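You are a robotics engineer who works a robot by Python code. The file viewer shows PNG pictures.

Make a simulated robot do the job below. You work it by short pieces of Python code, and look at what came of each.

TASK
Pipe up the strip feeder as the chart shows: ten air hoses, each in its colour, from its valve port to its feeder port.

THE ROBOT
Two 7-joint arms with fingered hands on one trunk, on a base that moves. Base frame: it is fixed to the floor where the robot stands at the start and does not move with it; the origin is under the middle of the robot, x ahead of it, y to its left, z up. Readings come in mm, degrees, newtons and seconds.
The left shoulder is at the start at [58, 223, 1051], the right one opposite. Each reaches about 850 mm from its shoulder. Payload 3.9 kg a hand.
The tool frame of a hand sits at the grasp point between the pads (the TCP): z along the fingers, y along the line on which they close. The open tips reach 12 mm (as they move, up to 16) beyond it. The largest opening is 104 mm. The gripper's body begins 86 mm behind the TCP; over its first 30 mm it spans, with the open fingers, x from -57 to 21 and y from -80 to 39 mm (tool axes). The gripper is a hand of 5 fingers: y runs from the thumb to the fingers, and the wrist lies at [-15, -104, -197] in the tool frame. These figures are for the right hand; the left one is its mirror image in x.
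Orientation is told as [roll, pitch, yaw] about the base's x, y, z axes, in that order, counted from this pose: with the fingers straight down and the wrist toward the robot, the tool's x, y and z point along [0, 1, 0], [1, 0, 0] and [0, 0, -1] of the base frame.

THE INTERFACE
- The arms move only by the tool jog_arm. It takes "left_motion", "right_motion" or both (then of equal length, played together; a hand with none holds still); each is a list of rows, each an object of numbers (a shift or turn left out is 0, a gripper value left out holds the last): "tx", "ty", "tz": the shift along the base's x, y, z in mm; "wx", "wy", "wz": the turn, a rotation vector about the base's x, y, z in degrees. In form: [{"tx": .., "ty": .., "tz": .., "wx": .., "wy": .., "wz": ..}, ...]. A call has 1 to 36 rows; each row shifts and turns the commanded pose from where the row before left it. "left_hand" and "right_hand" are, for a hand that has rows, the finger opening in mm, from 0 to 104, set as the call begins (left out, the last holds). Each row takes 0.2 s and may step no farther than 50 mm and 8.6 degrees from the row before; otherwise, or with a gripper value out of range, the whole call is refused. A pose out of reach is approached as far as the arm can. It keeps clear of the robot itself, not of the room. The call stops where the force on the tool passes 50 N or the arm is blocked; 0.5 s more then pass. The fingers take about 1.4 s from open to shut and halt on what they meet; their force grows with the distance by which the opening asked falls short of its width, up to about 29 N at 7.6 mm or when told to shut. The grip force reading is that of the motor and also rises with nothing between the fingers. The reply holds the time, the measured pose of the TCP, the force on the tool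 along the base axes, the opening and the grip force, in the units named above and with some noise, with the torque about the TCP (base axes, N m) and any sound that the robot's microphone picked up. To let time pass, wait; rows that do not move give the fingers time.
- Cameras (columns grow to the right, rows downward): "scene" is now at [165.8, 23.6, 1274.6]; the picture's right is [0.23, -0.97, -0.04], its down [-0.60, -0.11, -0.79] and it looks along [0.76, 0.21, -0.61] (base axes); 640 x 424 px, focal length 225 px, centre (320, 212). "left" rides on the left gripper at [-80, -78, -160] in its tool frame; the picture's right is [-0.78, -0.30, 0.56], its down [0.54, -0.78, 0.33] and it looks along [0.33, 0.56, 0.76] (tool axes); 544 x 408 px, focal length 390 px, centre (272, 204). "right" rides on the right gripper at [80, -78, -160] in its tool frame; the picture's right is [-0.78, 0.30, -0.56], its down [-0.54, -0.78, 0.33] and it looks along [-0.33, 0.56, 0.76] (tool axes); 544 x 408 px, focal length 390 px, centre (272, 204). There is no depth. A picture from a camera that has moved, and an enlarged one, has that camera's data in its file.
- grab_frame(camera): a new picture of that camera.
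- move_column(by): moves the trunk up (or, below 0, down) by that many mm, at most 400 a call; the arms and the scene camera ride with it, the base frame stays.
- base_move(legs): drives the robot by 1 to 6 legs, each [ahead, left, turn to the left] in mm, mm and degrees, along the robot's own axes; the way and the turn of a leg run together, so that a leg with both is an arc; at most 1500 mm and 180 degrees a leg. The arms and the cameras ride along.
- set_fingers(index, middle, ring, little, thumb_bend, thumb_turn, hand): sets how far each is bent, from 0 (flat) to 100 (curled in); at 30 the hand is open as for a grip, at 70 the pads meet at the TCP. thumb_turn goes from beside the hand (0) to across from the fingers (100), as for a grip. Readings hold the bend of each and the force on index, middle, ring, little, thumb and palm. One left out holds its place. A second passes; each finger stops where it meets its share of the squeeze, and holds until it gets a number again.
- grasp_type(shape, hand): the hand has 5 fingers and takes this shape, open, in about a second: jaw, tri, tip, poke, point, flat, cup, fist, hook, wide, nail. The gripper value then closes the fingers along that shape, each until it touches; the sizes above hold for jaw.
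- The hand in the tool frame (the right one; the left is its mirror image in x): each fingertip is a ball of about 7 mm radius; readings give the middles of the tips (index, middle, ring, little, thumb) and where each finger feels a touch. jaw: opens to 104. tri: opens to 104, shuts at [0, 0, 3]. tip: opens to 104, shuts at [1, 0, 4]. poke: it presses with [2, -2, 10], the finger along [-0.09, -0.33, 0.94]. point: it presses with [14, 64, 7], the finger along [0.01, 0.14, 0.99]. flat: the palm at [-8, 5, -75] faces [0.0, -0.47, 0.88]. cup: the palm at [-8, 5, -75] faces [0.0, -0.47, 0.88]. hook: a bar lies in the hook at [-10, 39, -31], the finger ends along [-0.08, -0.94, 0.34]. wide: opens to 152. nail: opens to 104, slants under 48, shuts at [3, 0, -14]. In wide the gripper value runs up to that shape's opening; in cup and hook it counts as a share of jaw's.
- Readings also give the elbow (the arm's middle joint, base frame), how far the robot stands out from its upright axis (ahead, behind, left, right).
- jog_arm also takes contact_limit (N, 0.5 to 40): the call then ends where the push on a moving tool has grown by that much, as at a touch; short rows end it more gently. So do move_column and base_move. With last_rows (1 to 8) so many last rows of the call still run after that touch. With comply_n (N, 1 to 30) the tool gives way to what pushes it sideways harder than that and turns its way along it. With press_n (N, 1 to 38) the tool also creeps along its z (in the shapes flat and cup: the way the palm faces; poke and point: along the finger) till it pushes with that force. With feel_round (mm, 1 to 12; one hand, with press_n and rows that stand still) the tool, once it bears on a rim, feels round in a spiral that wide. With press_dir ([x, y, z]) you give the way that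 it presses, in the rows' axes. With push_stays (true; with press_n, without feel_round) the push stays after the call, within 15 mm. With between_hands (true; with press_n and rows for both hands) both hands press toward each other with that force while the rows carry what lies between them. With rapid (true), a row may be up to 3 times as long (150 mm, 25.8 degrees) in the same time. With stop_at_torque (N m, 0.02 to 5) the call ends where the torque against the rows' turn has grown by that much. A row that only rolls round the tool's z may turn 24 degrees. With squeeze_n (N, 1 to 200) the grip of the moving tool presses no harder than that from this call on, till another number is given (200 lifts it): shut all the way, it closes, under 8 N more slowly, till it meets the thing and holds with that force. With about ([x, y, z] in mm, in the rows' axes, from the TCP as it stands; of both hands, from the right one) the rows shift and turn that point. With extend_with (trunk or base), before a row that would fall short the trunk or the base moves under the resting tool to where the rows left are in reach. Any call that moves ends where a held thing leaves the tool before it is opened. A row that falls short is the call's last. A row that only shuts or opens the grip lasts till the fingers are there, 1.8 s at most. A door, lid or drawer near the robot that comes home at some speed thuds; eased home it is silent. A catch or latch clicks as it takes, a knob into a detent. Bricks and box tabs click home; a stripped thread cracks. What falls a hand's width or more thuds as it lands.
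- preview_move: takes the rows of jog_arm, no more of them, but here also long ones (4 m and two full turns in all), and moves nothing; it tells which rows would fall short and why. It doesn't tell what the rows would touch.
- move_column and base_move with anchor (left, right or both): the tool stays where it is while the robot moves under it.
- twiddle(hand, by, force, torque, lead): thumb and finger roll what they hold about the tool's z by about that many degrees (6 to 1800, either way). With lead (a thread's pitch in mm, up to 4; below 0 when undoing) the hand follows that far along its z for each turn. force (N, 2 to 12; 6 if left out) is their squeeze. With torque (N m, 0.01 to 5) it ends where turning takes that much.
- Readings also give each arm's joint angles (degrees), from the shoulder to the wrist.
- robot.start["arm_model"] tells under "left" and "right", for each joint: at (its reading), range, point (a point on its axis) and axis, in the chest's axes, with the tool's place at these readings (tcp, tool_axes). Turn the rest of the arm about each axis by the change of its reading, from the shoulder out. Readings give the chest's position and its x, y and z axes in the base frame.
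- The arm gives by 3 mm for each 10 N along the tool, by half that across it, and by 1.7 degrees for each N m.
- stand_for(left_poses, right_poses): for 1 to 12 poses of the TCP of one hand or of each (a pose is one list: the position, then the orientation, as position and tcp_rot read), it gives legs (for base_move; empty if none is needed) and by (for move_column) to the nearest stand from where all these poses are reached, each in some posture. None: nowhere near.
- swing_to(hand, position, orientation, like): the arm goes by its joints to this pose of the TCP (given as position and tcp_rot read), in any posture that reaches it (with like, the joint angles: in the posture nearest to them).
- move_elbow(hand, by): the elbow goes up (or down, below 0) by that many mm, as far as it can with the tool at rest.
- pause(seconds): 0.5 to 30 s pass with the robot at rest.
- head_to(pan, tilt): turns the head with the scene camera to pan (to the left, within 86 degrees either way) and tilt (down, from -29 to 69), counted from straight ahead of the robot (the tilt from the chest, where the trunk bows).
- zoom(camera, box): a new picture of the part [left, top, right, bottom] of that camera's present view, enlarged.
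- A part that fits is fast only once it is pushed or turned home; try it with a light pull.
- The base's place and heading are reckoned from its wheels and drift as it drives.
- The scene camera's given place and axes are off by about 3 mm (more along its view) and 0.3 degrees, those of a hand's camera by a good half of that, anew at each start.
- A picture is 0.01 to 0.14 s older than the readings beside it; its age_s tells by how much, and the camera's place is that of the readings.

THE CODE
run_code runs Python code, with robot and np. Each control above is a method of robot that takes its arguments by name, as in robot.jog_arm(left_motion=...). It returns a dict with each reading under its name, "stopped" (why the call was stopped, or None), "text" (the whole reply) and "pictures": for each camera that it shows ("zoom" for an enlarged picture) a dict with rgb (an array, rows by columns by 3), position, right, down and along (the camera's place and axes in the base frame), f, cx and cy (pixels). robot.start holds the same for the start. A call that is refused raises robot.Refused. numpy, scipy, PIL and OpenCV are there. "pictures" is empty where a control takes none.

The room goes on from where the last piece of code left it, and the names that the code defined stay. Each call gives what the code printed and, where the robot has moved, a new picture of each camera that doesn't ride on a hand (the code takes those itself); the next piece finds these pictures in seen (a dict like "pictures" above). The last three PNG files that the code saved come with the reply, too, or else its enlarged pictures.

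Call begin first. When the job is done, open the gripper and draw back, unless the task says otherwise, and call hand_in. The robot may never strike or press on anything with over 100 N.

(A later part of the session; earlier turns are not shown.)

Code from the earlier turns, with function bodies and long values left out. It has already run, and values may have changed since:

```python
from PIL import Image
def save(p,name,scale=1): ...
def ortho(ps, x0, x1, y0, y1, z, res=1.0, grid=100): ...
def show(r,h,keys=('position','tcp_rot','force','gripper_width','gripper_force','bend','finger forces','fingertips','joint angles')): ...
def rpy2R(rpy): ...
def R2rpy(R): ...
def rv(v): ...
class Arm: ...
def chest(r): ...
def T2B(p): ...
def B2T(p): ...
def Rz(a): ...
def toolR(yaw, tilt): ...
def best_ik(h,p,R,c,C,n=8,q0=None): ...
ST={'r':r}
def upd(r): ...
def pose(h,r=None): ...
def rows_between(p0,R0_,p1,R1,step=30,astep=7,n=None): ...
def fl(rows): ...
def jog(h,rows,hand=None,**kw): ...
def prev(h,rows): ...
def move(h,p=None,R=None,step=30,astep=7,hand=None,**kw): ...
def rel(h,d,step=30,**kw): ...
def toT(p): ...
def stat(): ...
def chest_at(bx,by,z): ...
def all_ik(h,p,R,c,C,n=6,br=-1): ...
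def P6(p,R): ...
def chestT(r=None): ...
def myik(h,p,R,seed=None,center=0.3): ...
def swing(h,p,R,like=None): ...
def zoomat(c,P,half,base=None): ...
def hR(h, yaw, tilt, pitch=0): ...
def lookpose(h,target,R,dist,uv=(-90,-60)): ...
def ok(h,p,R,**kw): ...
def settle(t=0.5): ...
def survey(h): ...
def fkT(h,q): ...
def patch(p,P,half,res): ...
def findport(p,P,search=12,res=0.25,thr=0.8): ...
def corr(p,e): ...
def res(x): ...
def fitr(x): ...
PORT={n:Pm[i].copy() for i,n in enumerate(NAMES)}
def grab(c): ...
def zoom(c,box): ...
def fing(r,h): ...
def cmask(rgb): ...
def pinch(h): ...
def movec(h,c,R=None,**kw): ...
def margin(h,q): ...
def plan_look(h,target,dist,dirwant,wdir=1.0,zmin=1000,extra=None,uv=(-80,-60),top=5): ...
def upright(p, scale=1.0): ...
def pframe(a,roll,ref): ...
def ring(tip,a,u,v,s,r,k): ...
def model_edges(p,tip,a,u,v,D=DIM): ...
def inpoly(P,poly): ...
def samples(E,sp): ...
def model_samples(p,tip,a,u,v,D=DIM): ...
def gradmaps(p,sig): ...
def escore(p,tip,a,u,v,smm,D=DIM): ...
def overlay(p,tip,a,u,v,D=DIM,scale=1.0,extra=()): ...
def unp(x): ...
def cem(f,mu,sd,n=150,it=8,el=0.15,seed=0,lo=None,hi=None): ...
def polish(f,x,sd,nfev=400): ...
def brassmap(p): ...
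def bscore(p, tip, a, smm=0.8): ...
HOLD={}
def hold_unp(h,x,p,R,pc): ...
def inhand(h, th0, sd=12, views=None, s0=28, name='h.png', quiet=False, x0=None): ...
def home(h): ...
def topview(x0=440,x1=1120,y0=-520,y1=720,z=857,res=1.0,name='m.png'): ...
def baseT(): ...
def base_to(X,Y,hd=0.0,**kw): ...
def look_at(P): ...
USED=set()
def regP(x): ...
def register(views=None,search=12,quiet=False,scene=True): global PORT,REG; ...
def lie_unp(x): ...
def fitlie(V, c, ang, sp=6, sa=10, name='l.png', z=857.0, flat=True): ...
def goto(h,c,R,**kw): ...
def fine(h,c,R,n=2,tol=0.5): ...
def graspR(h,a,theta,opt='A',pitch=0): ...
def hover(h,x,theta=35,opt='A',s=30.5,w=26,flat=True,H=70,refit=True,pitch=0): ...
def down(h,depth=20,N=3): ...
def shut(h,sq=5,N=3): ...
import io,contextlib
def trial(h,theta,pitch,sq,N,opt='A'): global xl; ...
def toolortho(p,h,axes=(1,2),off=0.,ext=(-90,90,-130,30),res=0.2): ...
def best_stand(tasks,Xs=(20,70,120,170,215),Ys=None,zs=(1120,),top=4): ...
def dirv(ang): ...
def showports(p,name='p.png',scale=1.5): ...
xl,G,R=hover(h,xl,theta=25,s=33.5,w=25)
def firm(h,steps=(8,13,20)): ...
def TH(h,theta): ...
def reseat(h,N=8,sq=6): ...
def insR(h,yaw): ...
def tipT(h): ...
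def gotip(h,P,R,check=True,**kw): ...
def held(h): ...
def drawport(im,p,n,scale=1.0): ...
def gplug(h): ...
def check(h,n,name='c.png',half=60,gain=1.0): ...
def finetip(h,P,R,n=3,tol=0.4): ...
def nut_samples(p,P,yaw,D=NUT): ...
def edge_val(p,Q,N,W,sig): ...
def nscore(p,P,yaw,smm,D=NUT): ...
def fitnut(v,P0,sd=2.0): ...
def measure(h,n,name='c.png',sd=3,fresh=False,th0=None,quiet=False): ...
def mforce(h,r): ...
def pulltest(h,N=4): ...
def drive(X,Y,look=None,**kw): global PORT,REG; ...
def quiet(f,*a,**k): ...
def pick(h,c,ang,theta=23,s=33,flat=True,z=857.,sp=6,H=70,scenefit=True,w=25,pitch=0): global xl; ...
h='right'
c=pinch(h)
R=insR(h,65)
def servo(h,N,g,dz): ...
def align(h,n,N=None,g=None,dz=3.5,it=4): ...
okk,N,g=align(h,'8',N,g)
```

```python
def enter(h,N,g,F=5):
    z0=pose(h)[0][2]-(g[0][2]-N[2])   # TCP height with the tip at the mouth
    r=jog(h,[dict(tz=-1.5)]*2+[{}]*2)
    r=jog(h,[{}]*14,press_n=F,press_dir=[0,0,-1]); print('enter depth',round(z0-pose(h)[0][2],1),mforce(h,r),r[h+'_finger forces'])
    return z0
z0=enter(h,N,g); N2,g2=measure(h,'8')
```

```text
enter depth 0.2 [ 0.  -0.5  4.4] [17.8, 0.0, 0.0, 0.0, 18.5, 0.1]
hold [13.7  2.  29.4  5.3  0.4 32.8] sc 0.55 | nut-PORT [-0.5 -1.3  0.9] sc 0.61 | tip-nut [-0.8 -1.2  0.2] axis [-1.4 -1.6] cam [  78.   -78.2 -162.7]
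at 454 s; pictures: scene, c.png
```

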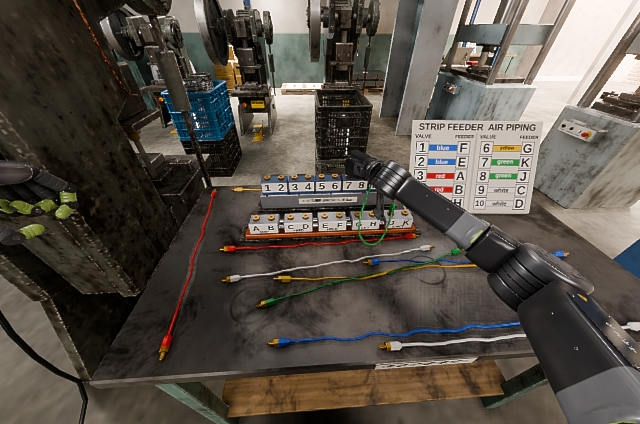

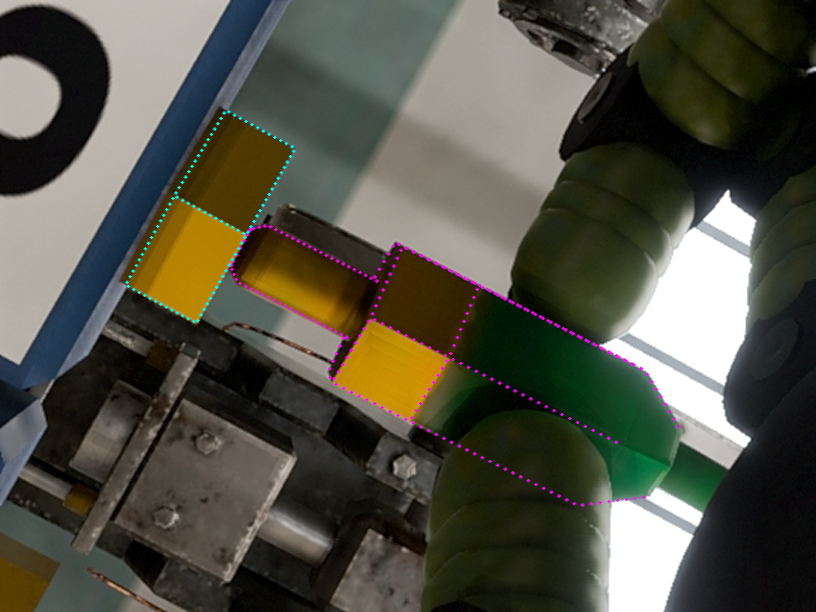

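```python
def peck(h,dxy,z0,F=4):
    d=T2B([dxy[0],dxy[1],0])
    jog(h,[dict(tz=2.5),dict(tz=2.5),{},dict(tx=d[0],ty=d[1]),{},{}])
    r=jog(h,[{}]*14,press_n=F,press_dir=[0,0,-1]); dep=z0-pose(h)[0][2]; print('peck',np.round(dxy,1),'depth',round(dep,1),mforce(h,r)); return dep
dep=peck(h,[1.2,1.0],z0); N2,g2=measure(h,'8')
```

```text
peck [1.2 1. ] depth 3.5 [0.  0.1 2.2]
hold [13.3  3.6 31.1  5.7  0.9 32.2] sc 0.43 | nut-PORT [ 0.  -1.2  0.2] sc 0.62 | tip-nut [ 2.   0.1 -4.2] axis [-1.2  0.2] cam [  79.4  -76.9 -161.3]
at 458 s; pictures: scene, c.png
```

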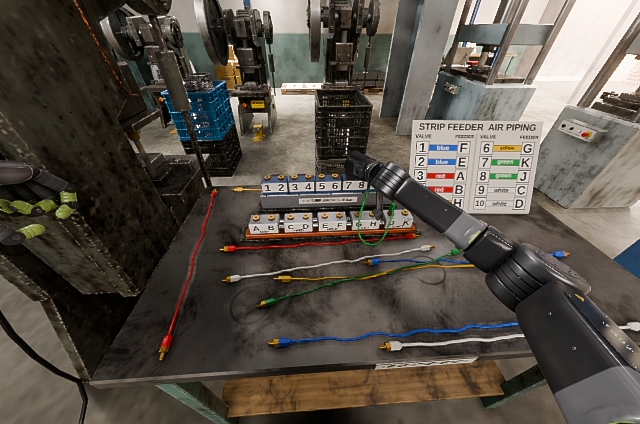

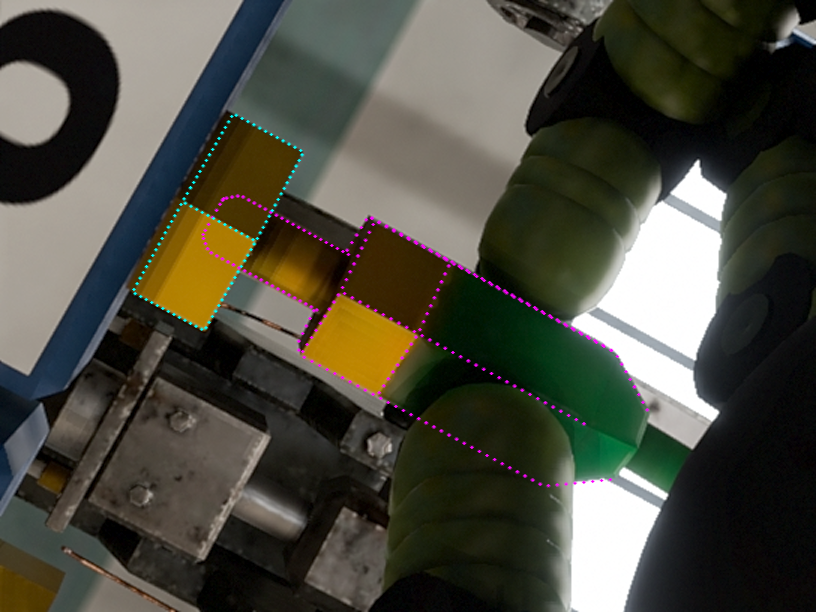

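```python
def drive_home(h,z0):
    snap=False
    for F in (12,17,20,23):
        r=jog(h,[{}]*12,press_n=F,press_dir=[0,0,-1]); snap=snap or ('snap' in str(r.get('heard','')))
        print('push',F,'depth',round(z0-pose(h)[0][2],1),mforce(h,r),r[h+'_finger forces'][0])
        if snap or r['stopped'] or not held(h): break
    return snap
def pulltest(h,N=3.5):
    for i in range(14):
        F=mforce(h,ST['r'])[2]; d=4 if F>6 else 1.5
        r=jog(h,[dict(tz=d/2),dict(tz=d/2),{},{},{}]); F=mforce(h,r)
        if F[2]<-N or r['stopped']: break
    print('pull',F,'steps',i+1); 
    return F[2]<-N
def release(h,n,w=20,up=(3,25),dist=(25,40)):
    r=jog(h,[dict(tz=-1.5),dict(tz=-1.5),{},{}]); r=jog(h,[{}]*5,hand=w)
    R=pose(h)[1]; back=-R[:,2].copy(); back[2]=0; back/=np.linalg.norm(back)
    r=rel(h,back*dist[0]+[0,0,up[0]],step=6,contact_limit=8)
    if not r['stopped'] and dist[1]: r=rel(h,back*dist[1]+[0,0,up[1]],step=10,contact_limit=8)
    settle(); USED.add(n)
snap=drive_home(h,z0); print(snap)
if snap:
    okp=pulltest(h); v1=zoomat(h,PORT['8']+[0,0,15],70); release(h,'8',dist=(25,0))
    v2=zoomat(h,PORT['8']+[0,0,25],150); Image.fromarray(np.hstack([v1['rgb'],v2['rgb']])).save('a.png'); save(zoomat('scene',[880,50,960],100),'b.png',1.5)
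```

```text
push 12 depth 10.8 [1.2 0.6 8.7] 19.4
SOUND heard snap
push 17 depth 16.0 [ 1.1 -0.  14.2] 20.2
True
pull [-1.9  1.2 -6.3] steps 6
at 476 s; pictures: scene, a.png, b.png
```

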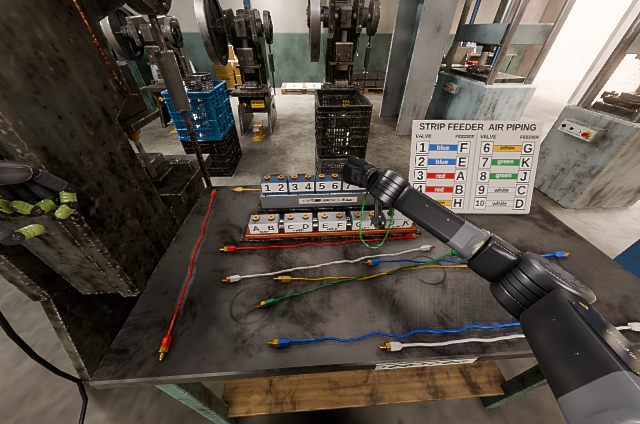

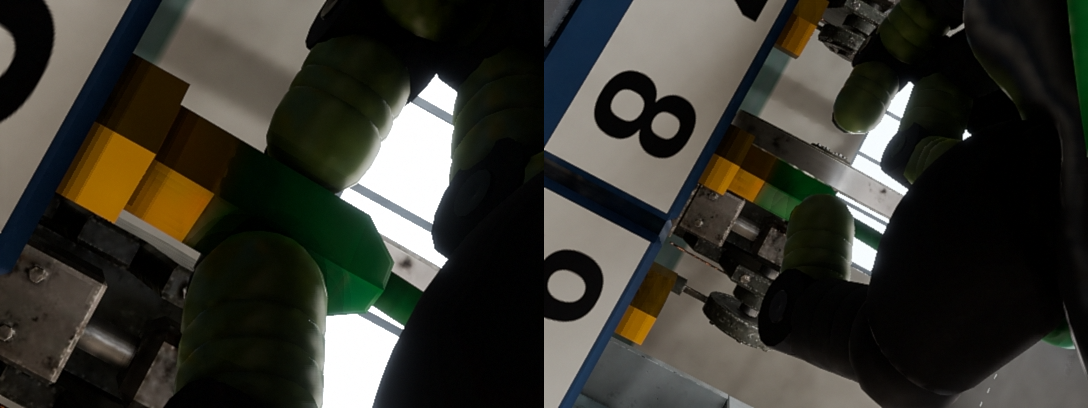

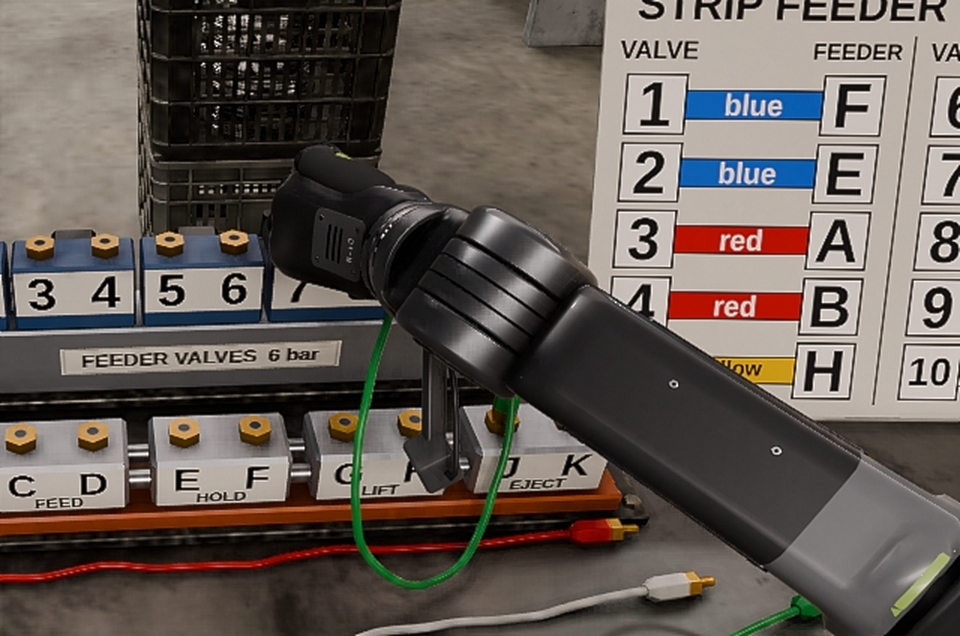

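```python
R=pose(h)[1]; back=-R[:,2].copy(); back[2]=0; back/=np.linalg.norm(back)
a0=upright(grab(h)).resize((500,500))
r=rel(h,back*45+[0,0,15],step=8,contact_limit=4); settle(); a1=upright(grab(h)).resize((500,500))
r=rel(h,back*45+[0,0,30],step=8,contact_limit=4); settle(); a2=upright(grab(h)).resize((500,500))
Image.fromarray(np.hstack([np.array(x) for x in (a0,a1,a2)])).save('a.png'); save(zoomat('scene',[880,50,960],100),'b.png',1.5)
```

```text
at 482 s; pictures: scene, a.png, b.png
```

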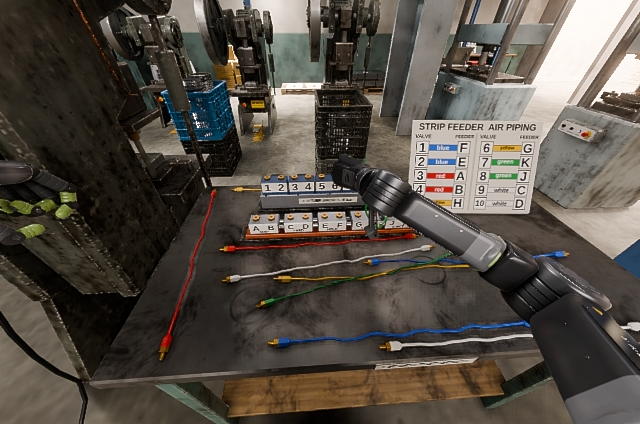

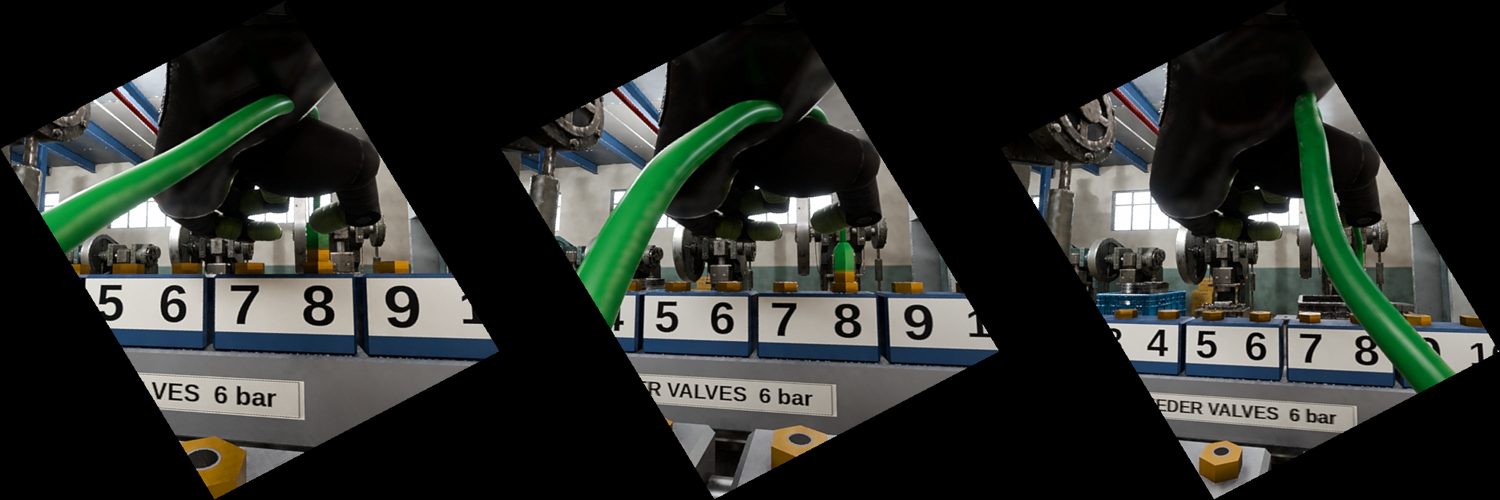

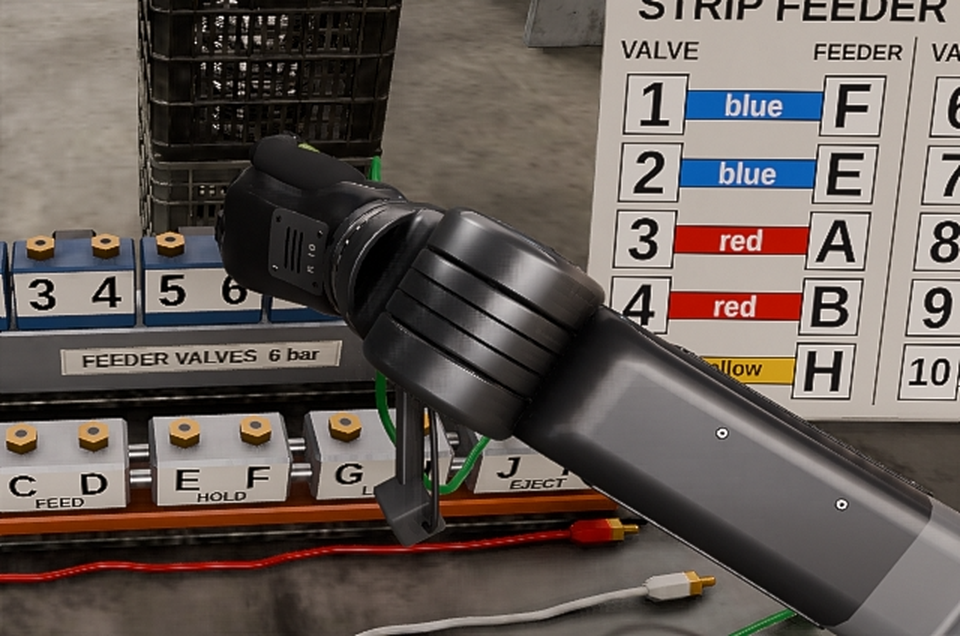

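```python
r=rel(h,[-10,70,0],step=8,contact_limit=4); settle(); a1=upright(grab(h)).resize((500,500))
r=rel(h,[-20,70,20],step=8,contact_limit=4); settle(); a2=upright(grab(h)).resize((500,500))
Image.fromarray(np.hstack([np.array(x) for x in (a1,a2)])).save('a.png'); save(zoomat('scene',[880,100,960],110),'b.png',1.5)
```

```text
at 489 s; pictures: scene, a.png, b.png
```

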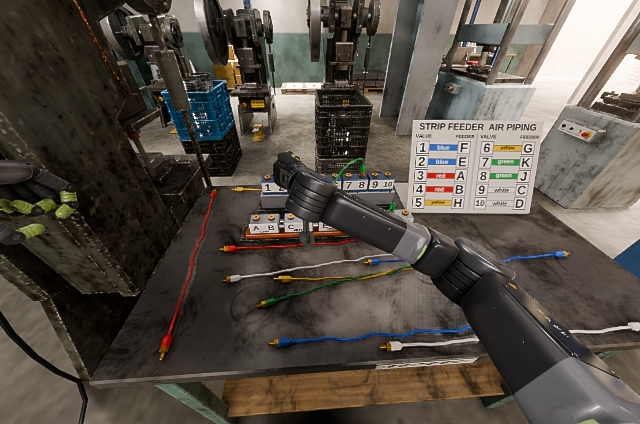

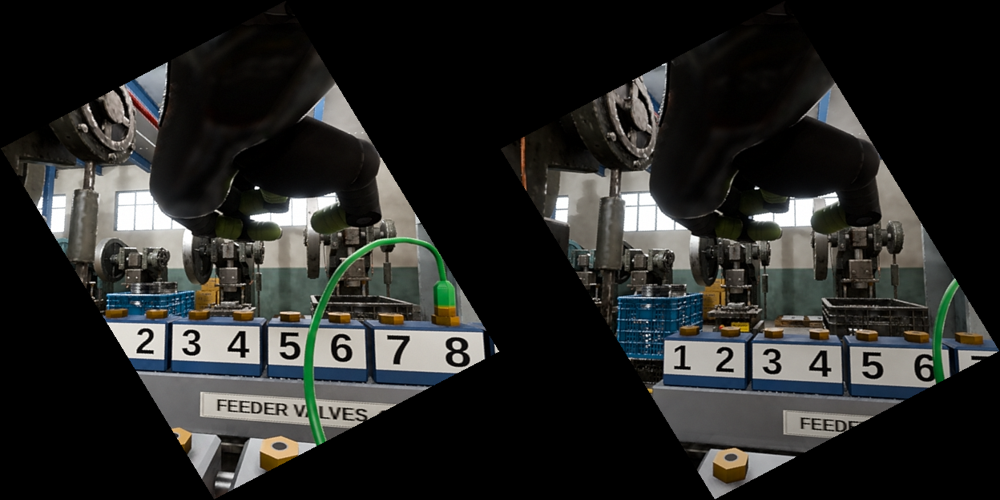

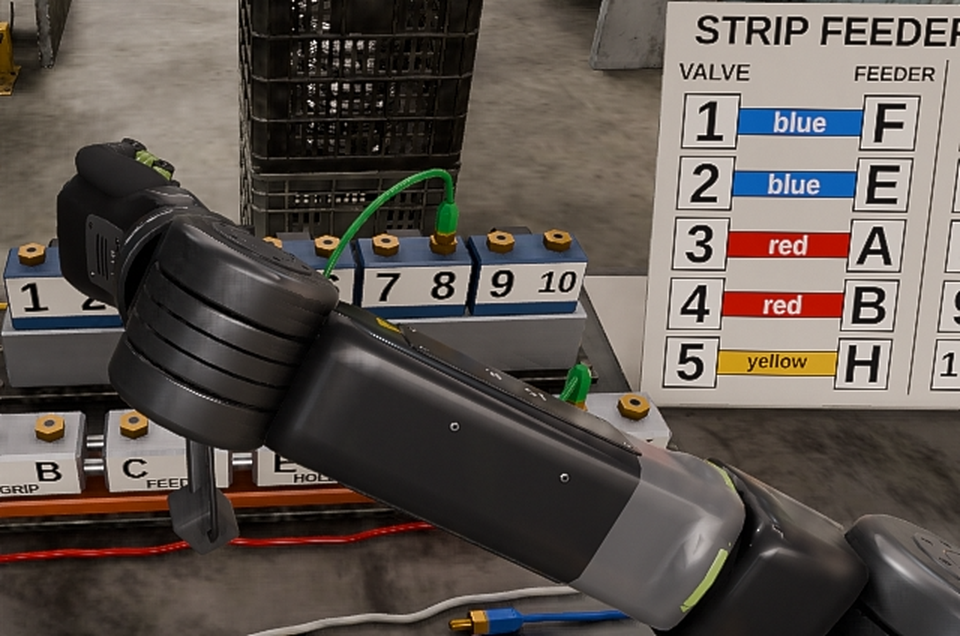

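```python
c=pinch(h); goto(h,c+[-60,0,60],pose(h)[1]); goto(h,[680,100,1130],hR(h,30,-15)); home(h)
save(zoomat('scene',[860,180,940],110),'b.png',2)
```

```text
at 497 s; pictures: scene, b.png
```

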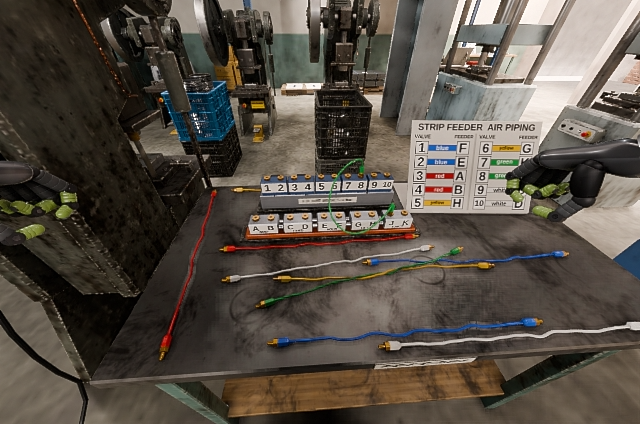

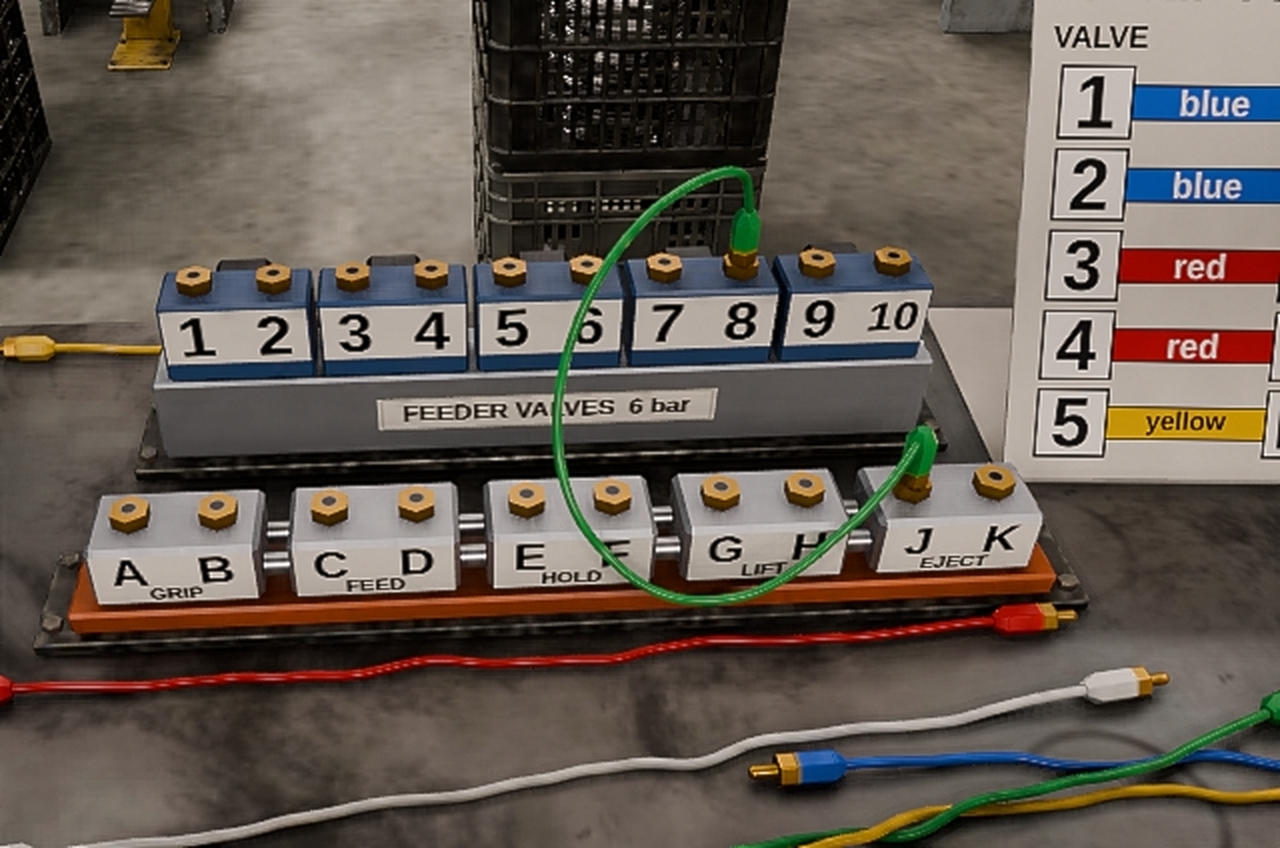

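```python
base_to(110,280); drive(110,-270,look=[750,-50,880])
h='left'; pick(h,[728,-122],-67,sp=8)
```

```text
base [110.4 276.8   0.3]
base [ 107.5 -243.8    0.2]
register 25 [-2.02, 14.22, -0.03, 0.3] rms 0.14
lying [ 726.6 -114.5  -70.9  857.     0.3    0.8] score 0.50
lying [ 726.7 -116.2  -69.8  857.1    0.5   -2.9] score 0.59
w 25.1 F 0.0 ff [0.0, 0.1, 0.0, 0.1, 0.1, 0.1] tcp [ 724.3 -108.3  845.1] f [-1.1 -0.7  3.7]
   idx [-3.7, 19.4, -14.2] at [741.9 -99.6 859.5]
   thb [-2.6, -21.2, -15.6] at [ 703.2 -112.   860.5]
w 6.4 F 9.2 ff [8.2, 0.1, 0.0, 0.1, 8.4, 0.0] tcp [ 724.1 -109.1  863.4] f [ 0.8  0.6 -1.2]
   idx [-2.9, 9.6, -13.3] at [ 732.2 -103.3  876.8] touch [-2.6, 4.8, -9.8] d [-4.1 -2.7 -3.3]
   thb [-2.5, -13.3, -14.9] at [ 710.4 -110.3  878.1] touch [-3.4, -9.4, -10.3] d [ 4.6 -1.1 -3.9]
inhand left th,ph,s,n,y,roll [163.3   2.3  32.   -3.6   0.3  24.7] score 0.61 tip [ 734.1 -136.3  877.5] axis [ 37.9 -91.8  11.4]
at 522 s; pictures: scene, l.png, h.png
```

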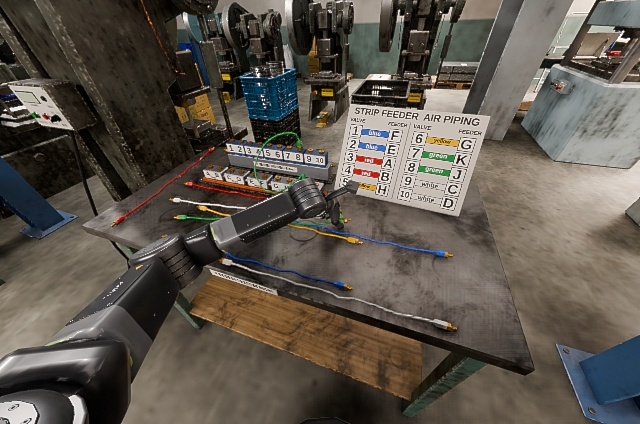

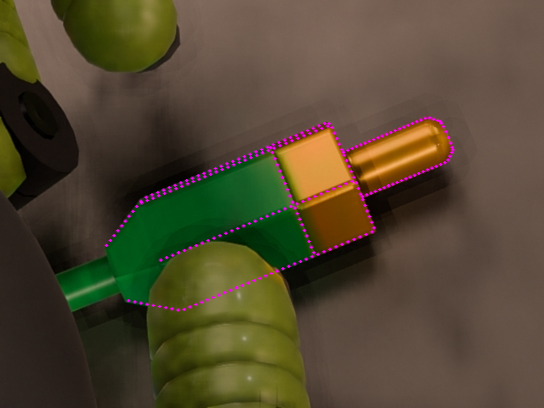

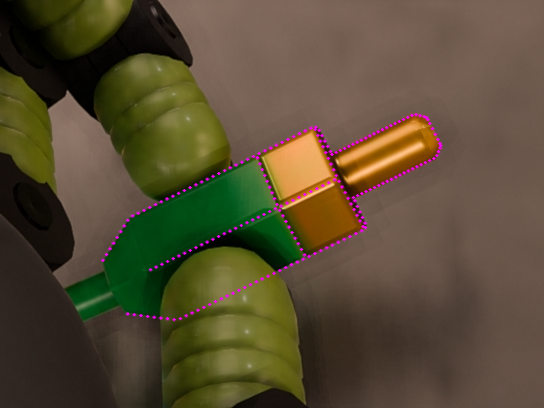

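```python
goto(h,[700,-280,905],hR(h,5,20),step=8); settle(); fing(ST['r'],h)
a=zoomat('scene',[660,100,860],120)
goto(h,[665,-440,915],hR(h,22,20),step=8); settle(); fing(ST['r'],h)
b=zoomat('scene',[660,50,860],120)
Image.fromarray(np.hstack([a['rgb'],b['rgb']])).save('a.png')
```

```text
w 6.4 F 8.9 ff [8.4, 0.0, 0.0, 0.0, 8.2, 0.0] tcp [ 699.3 -281.6  892.3] f [ 0.3  0.9 -0.9]
   idx [-2.9, 9.6, -13.3] at [ 709.2 -280.6  905.7] touch [-3.0, 5.2, -10.4] d [-4.5 -0.7 -2.7]
   thb [-4.6, -14.5, -15.0] at [ 685.1 -279.6  908.1] touch [-3.8, -9.1, -9.9] d [ 5.2 -1.5 -5.1]
w 5.8 F 9.3 ff [9.4, 0.0, 0.1, 0.0, 8.8, 0.1] tcp [ 666.7 -443.3  901.4] f [ 0.4 -0.2  0.1]
   idx [-3.3, 9.4, -12.8] at [ 675.9 -445.7  914.5] touch [-2.5, 5.2, -8.9] d [-4.1  1.  -3.9]
   thb [-3.1, -13.9, -14.2] at [ 654.5 -436.4  915.9] touch [-4.3, -9.1, -9.9] d [ 3.5 -4.2 -3.7]
at 532 s; pictures: scene, a.png
```

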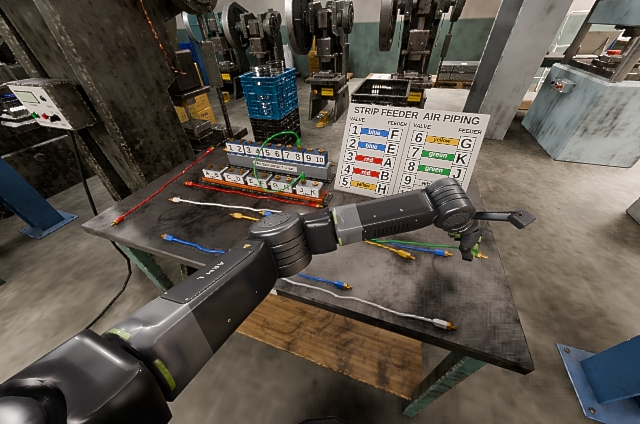

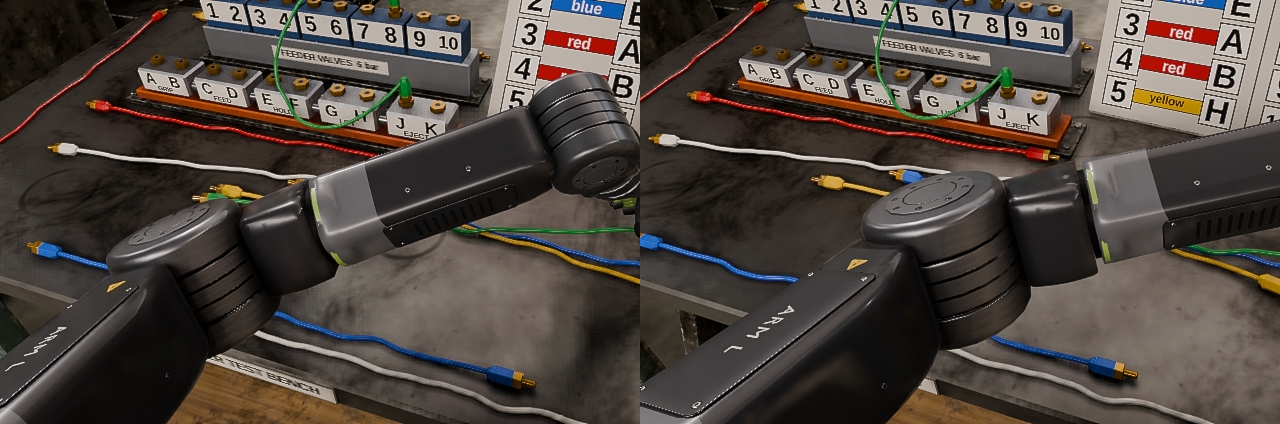

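```python
goto(h,[610,-400,1100],hR(h,25,10),step=10); settle(); fing(ST['r'],h)
save(zoomat('scene',[660,-80,860],130),'a.png',2)
```

```text
w 5.5 F 9.3 ff [9.1, 0.1, 0.1, 0.0, 8.4, 0.0] tcp [ 610.  -398.4 1085.2] f [-0.6  0.8 -1.5]
   idx [-2.7, 9.1, -12.3] at [ 617.9 -402.7 1097.8] touch [-2.2, 5.1, -8.9] d [-3.6  1.6 -3.5]
   thb [-3.1, -13.9, -14.2] at [ 597.1 -392.9 1099.6] touch [-2.3, -10.0, -9.5] d [ 3.5 -1.7 -4.7]
at 537 s; pictures: scene, a.png
```

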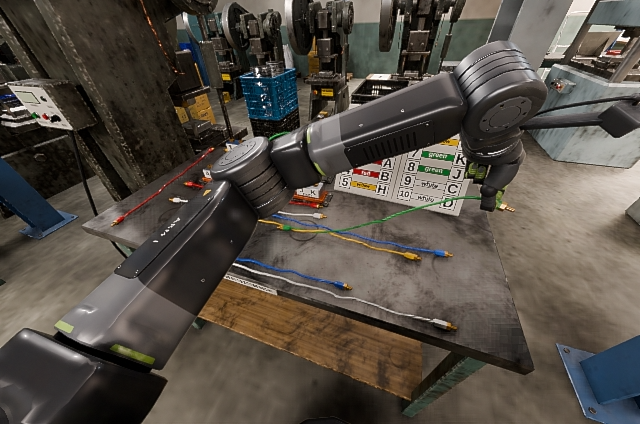

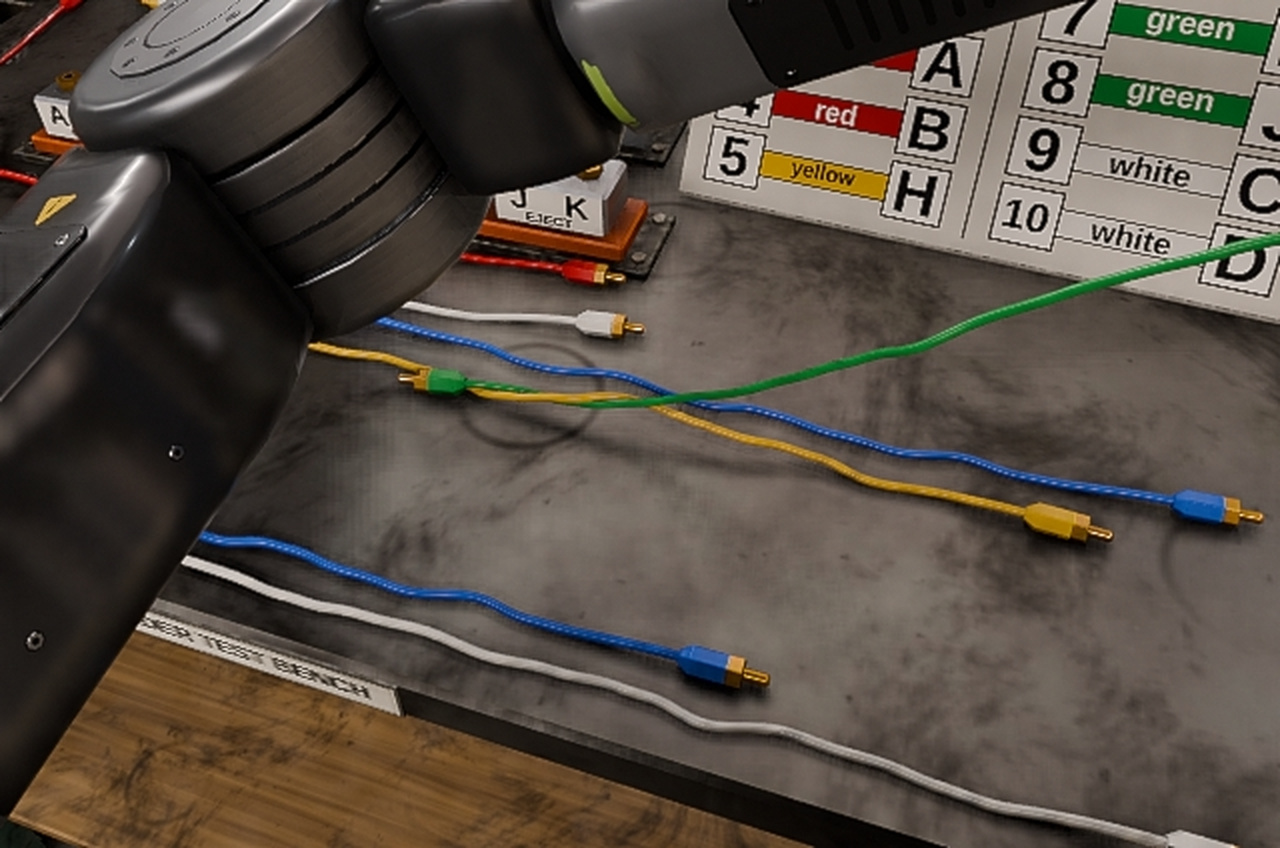

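```python
goto(h,[600,-380,1250],hR(h,25,10),step=8); settle(); a=zoomat('scene',[640,-130,900],130)
goto(h,[590,-330,1340],hR(h,25,10),step=8); settle(); b=zoomat('scene',[640,-130,900],130); fing(ST['r'],h)
Image.fromarray(np.hstack([a['rgb'],b['rgb']])).save('a.png')
```

```text
w 5.1 F 19.9 ff [19.2, 0.0, 0.0, 0.0, 19.7, 0.0] tcp [ 592.6 -329.1 1327. ] f [-0.7 -0.4 -0.7]
   idx [-4.2, 9.1, -13.5] at [ 600.1 -334.6 1341. ] touch [-2.0, 4.8, -8.1] d [-3.4  2.9 -5.7]
   thb [-4.3, -14.3, -13.6] at [ 578.8 -324.9 1341.2] touch [-0.9, -9.9, -9.7] d [ 5.1  0.6 -4.4]
at 546 s; pictures: scene, a.png
```

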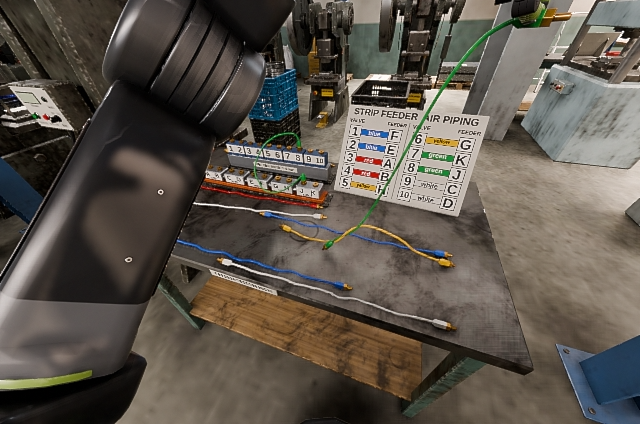

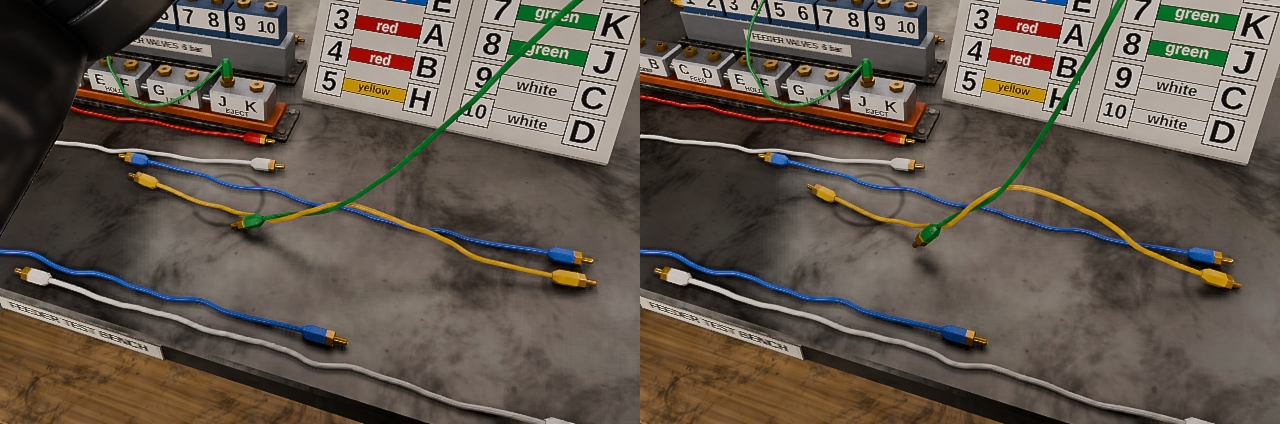

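```python
goto(h,[600,-170,1360],hR(h,25,10),step=8); settle(1); a=zoomat('scene',[620,-130,900],130)
goto(h,[610,-70,1380],hR(h,25,10),step=8); settle(1); b=zoomat('scene',[620,-130,900],130); fing(ST['r'],h)
Image.fromarray(np.hstack([a['rgb'],b['rgb']])).save('a.png')
```

```text
w 4.8 F 20.2 ff [17.3, 0.0, 0.0, 0.0, 18.4, 0.1] tcp [ 611.   -70.5 1365.8] f [0.2 0.3 0. ]
   idx [-4.2, 9.1, -13.5] at [ 618.5  -76.  1379.8] touch [-1.6, 5.4, -8.9] d [-2.6  3.2 -5. ]
   thb [-5.2, -13.7, -13.9] at [ 597.5  -67.1 1380.4] touch [-1.5, -9.0, -7.8] d [ 5.3  0.3 -6.7]
at 556 s; pictures: scene, a.png
```

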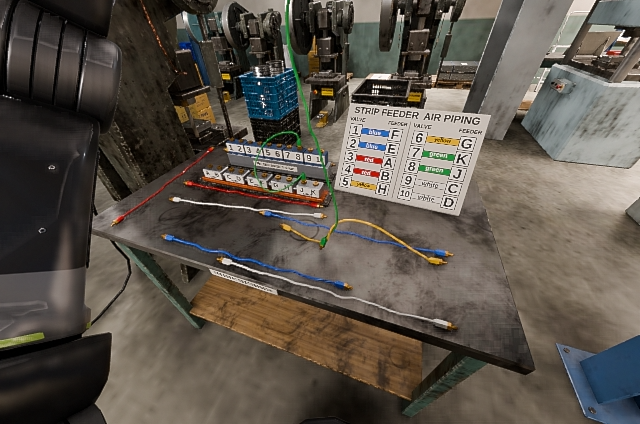

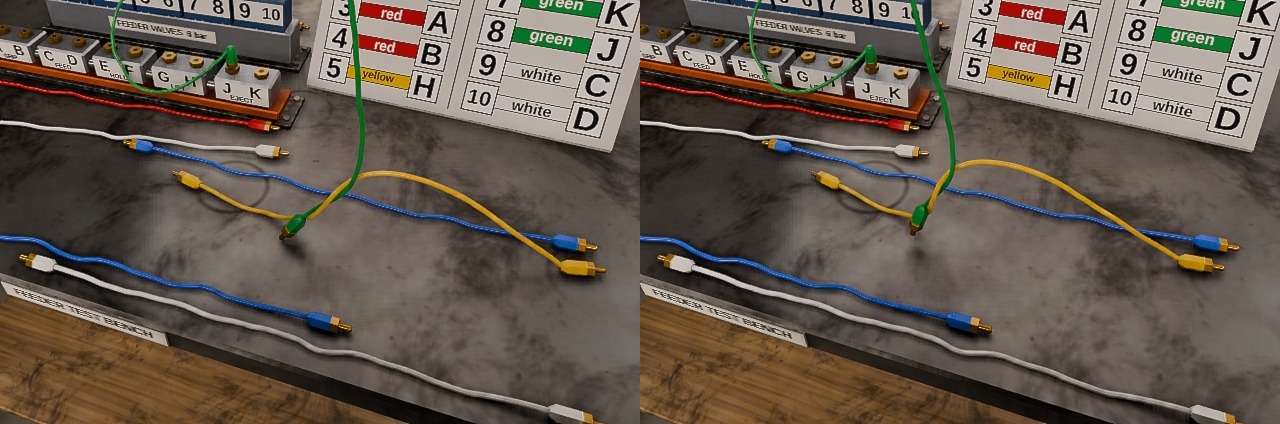

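```python
a=zoomat('scene',[610,-130,900],53)
jog(h,[dict(tz=10)]*6+[dict(tz=25),dict(tz=-25)]*3+[{}]*3); settle(1)
b=zoomat('scene',[610,-130,920],90); fing(ST['r'],h)
Image.fromarray(np.hstack([a['rgb'],b['rgb']])).save('a.png')
```

```text
w 4.8 F 19.9 ff [17.6, 0.0, 0.0, 0.0, 18.9, 0.0] tcp [ 611.7  -69.8 1419.2] f [-0.7 -0.4  0.1]
   idx [-4.2, 9.1, -13.5] at [ 619.2  -75.4 1433.2] touch [-1.7, 5.0, -9.0] d [-3.   3.3 -4.8]
   thb [-3.6, -13.3, -13.9] at [ 599.3  -65.2 1433.6] touch [-2.4, -7.6, -8.0] d [ 5.2 -2.3 -6. ]
at 559 s; pictures: scene, a.png
```

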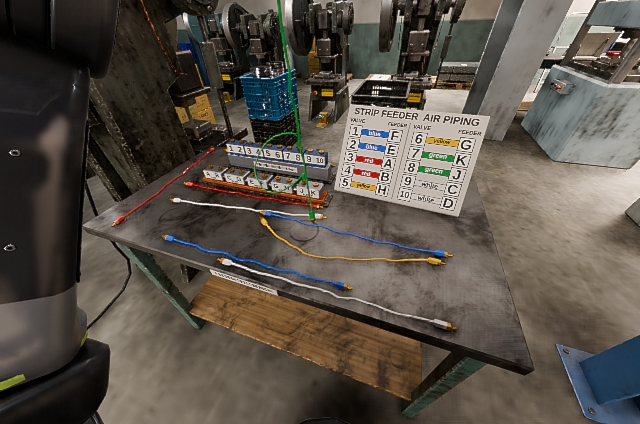

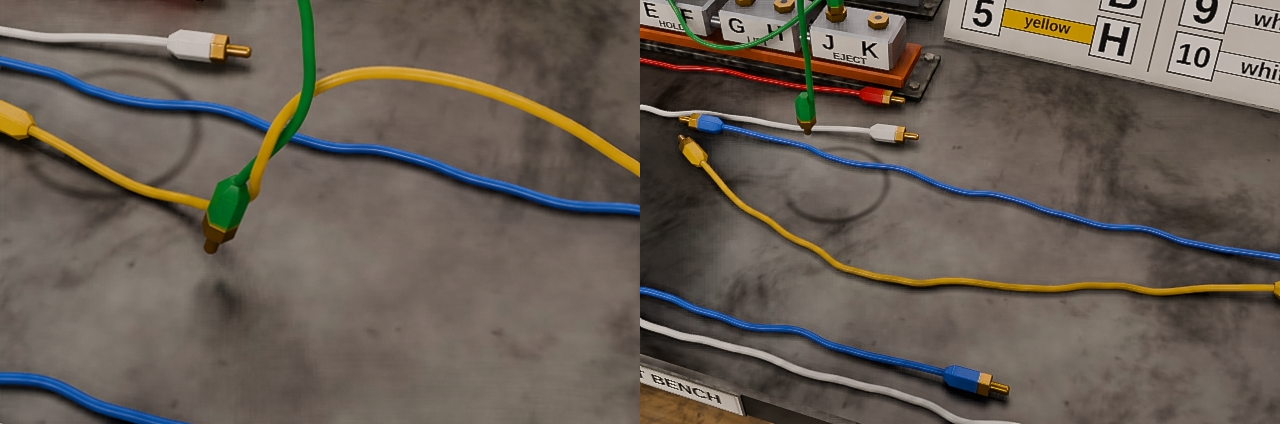

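```python
drive(130,-130,look=[750,50,880])
R=hR(h,20,10)
goto(h,[600,200,1420],R,step=12); settle(2)
a=zoomat('scene',[600,220,880],90)
goto(h,[600,195,1375],R,step=8); goto(h,[640,120,1280],R,step=10); goto(h,[690,30,1130],R,step=12); settle()
g=inhand(h,HOLD[h]['x'][0],x0=HOLD[h]['x'],s0=32,sd=8)
b=zoomat('scene',[620,180,880],110)
Image.fromarray(np.hstack([a['rgb'],b['rgb']])).save('a.png')
```

```text
base [ 130.5 -133.1    0.1]
register 19 [-2.25, 12.12, -0.04, 0.28] rms 0.12
inhand left th,ph,s,n,y,roll [169.8   2.6  32.7  -2.9  -0.7  28.2] score 0.41 tip [ 679.4   -2.2 1128.8] axis [-30.1 -95.4   0.1]
at 583 s; pictures: scene, h.png, a.png
```

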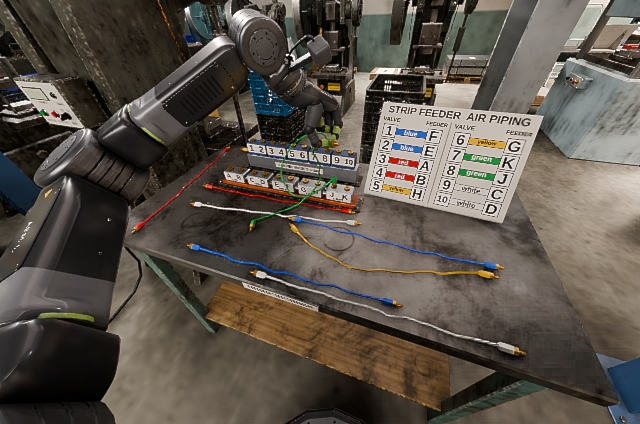

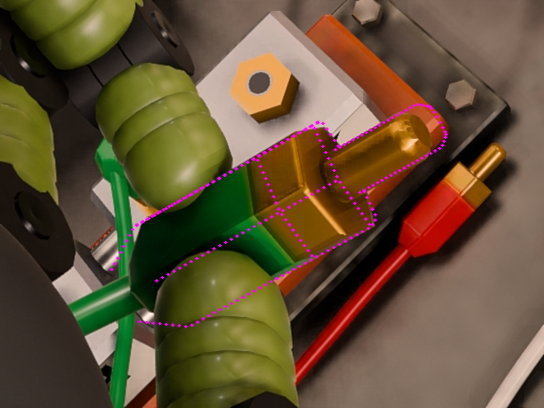

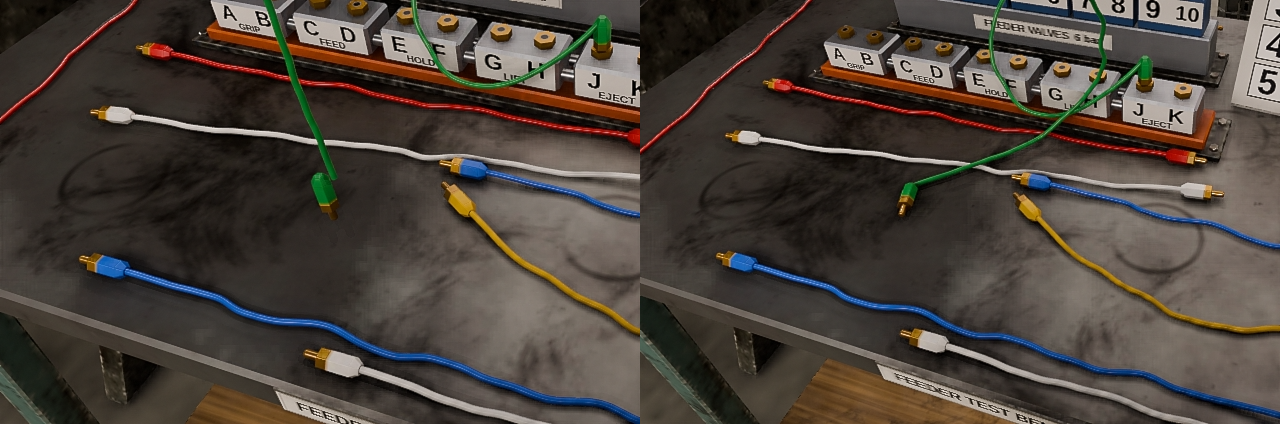

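```python
g=inhand(h,182,s0=31,sd=12)
```

```text
inhand left th,ph,s,n,y,roll [183.7  -3.7  31.2  -4.   -0.5  23.2] score 0.48 tip [ 676.8    0.3 1135.2] axis [-39.4 -88.7  24.1]
at 583 s; pictures: h.png
```

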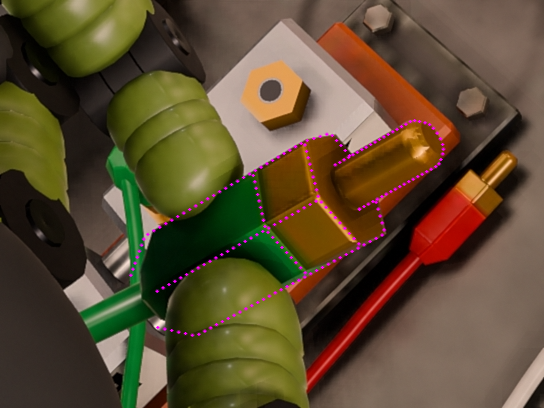

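```python
def putdown(h,c,R,w=26):
    goto(h,[c[0],c[1],900],R,step=15); goto(h,[c[0],c[1],872],R,step=8)
    r=quiet(rel,h,[0,0,-20],step=2,contact_limit=2.5); fing(r,h)
    jog(h,[{}]*6,hand=w); rel(h,[0,0,50],step=12); settle()
putdown(h,[765,-150],hR(h,-10,0))
goto(h,[740,-100,960],hR(h,-10,23)); settle()
save(zoomat(h,[765,-160,857],130),'a.png'); save(zoomat('scene',[700,0,860],130),'b.png',1.5)
```

```text
w 5.4 F 12.3 ff [10.3, 0.0, 0.0, 0.0, 11.2, 0.0] tcp [ 767.5 -147.3  850.2] f [-0.5 -0.7 -0.4]
   idx [-4.1, 8.5, -12.9] at [ 776.6 -149.8  863.1] touch [-4.6, 4.8, -9.3] d [-3.6 -1.1 -3.6]
   thb [-4.5, -13.2, -15.0] at [ 755.3 -154.   865.2] touch [-5.4, -8.9, -7.5] d [ 4.4 -0.1 -7.5]
at 597 s; pictures: scene, a.png, b.png
```

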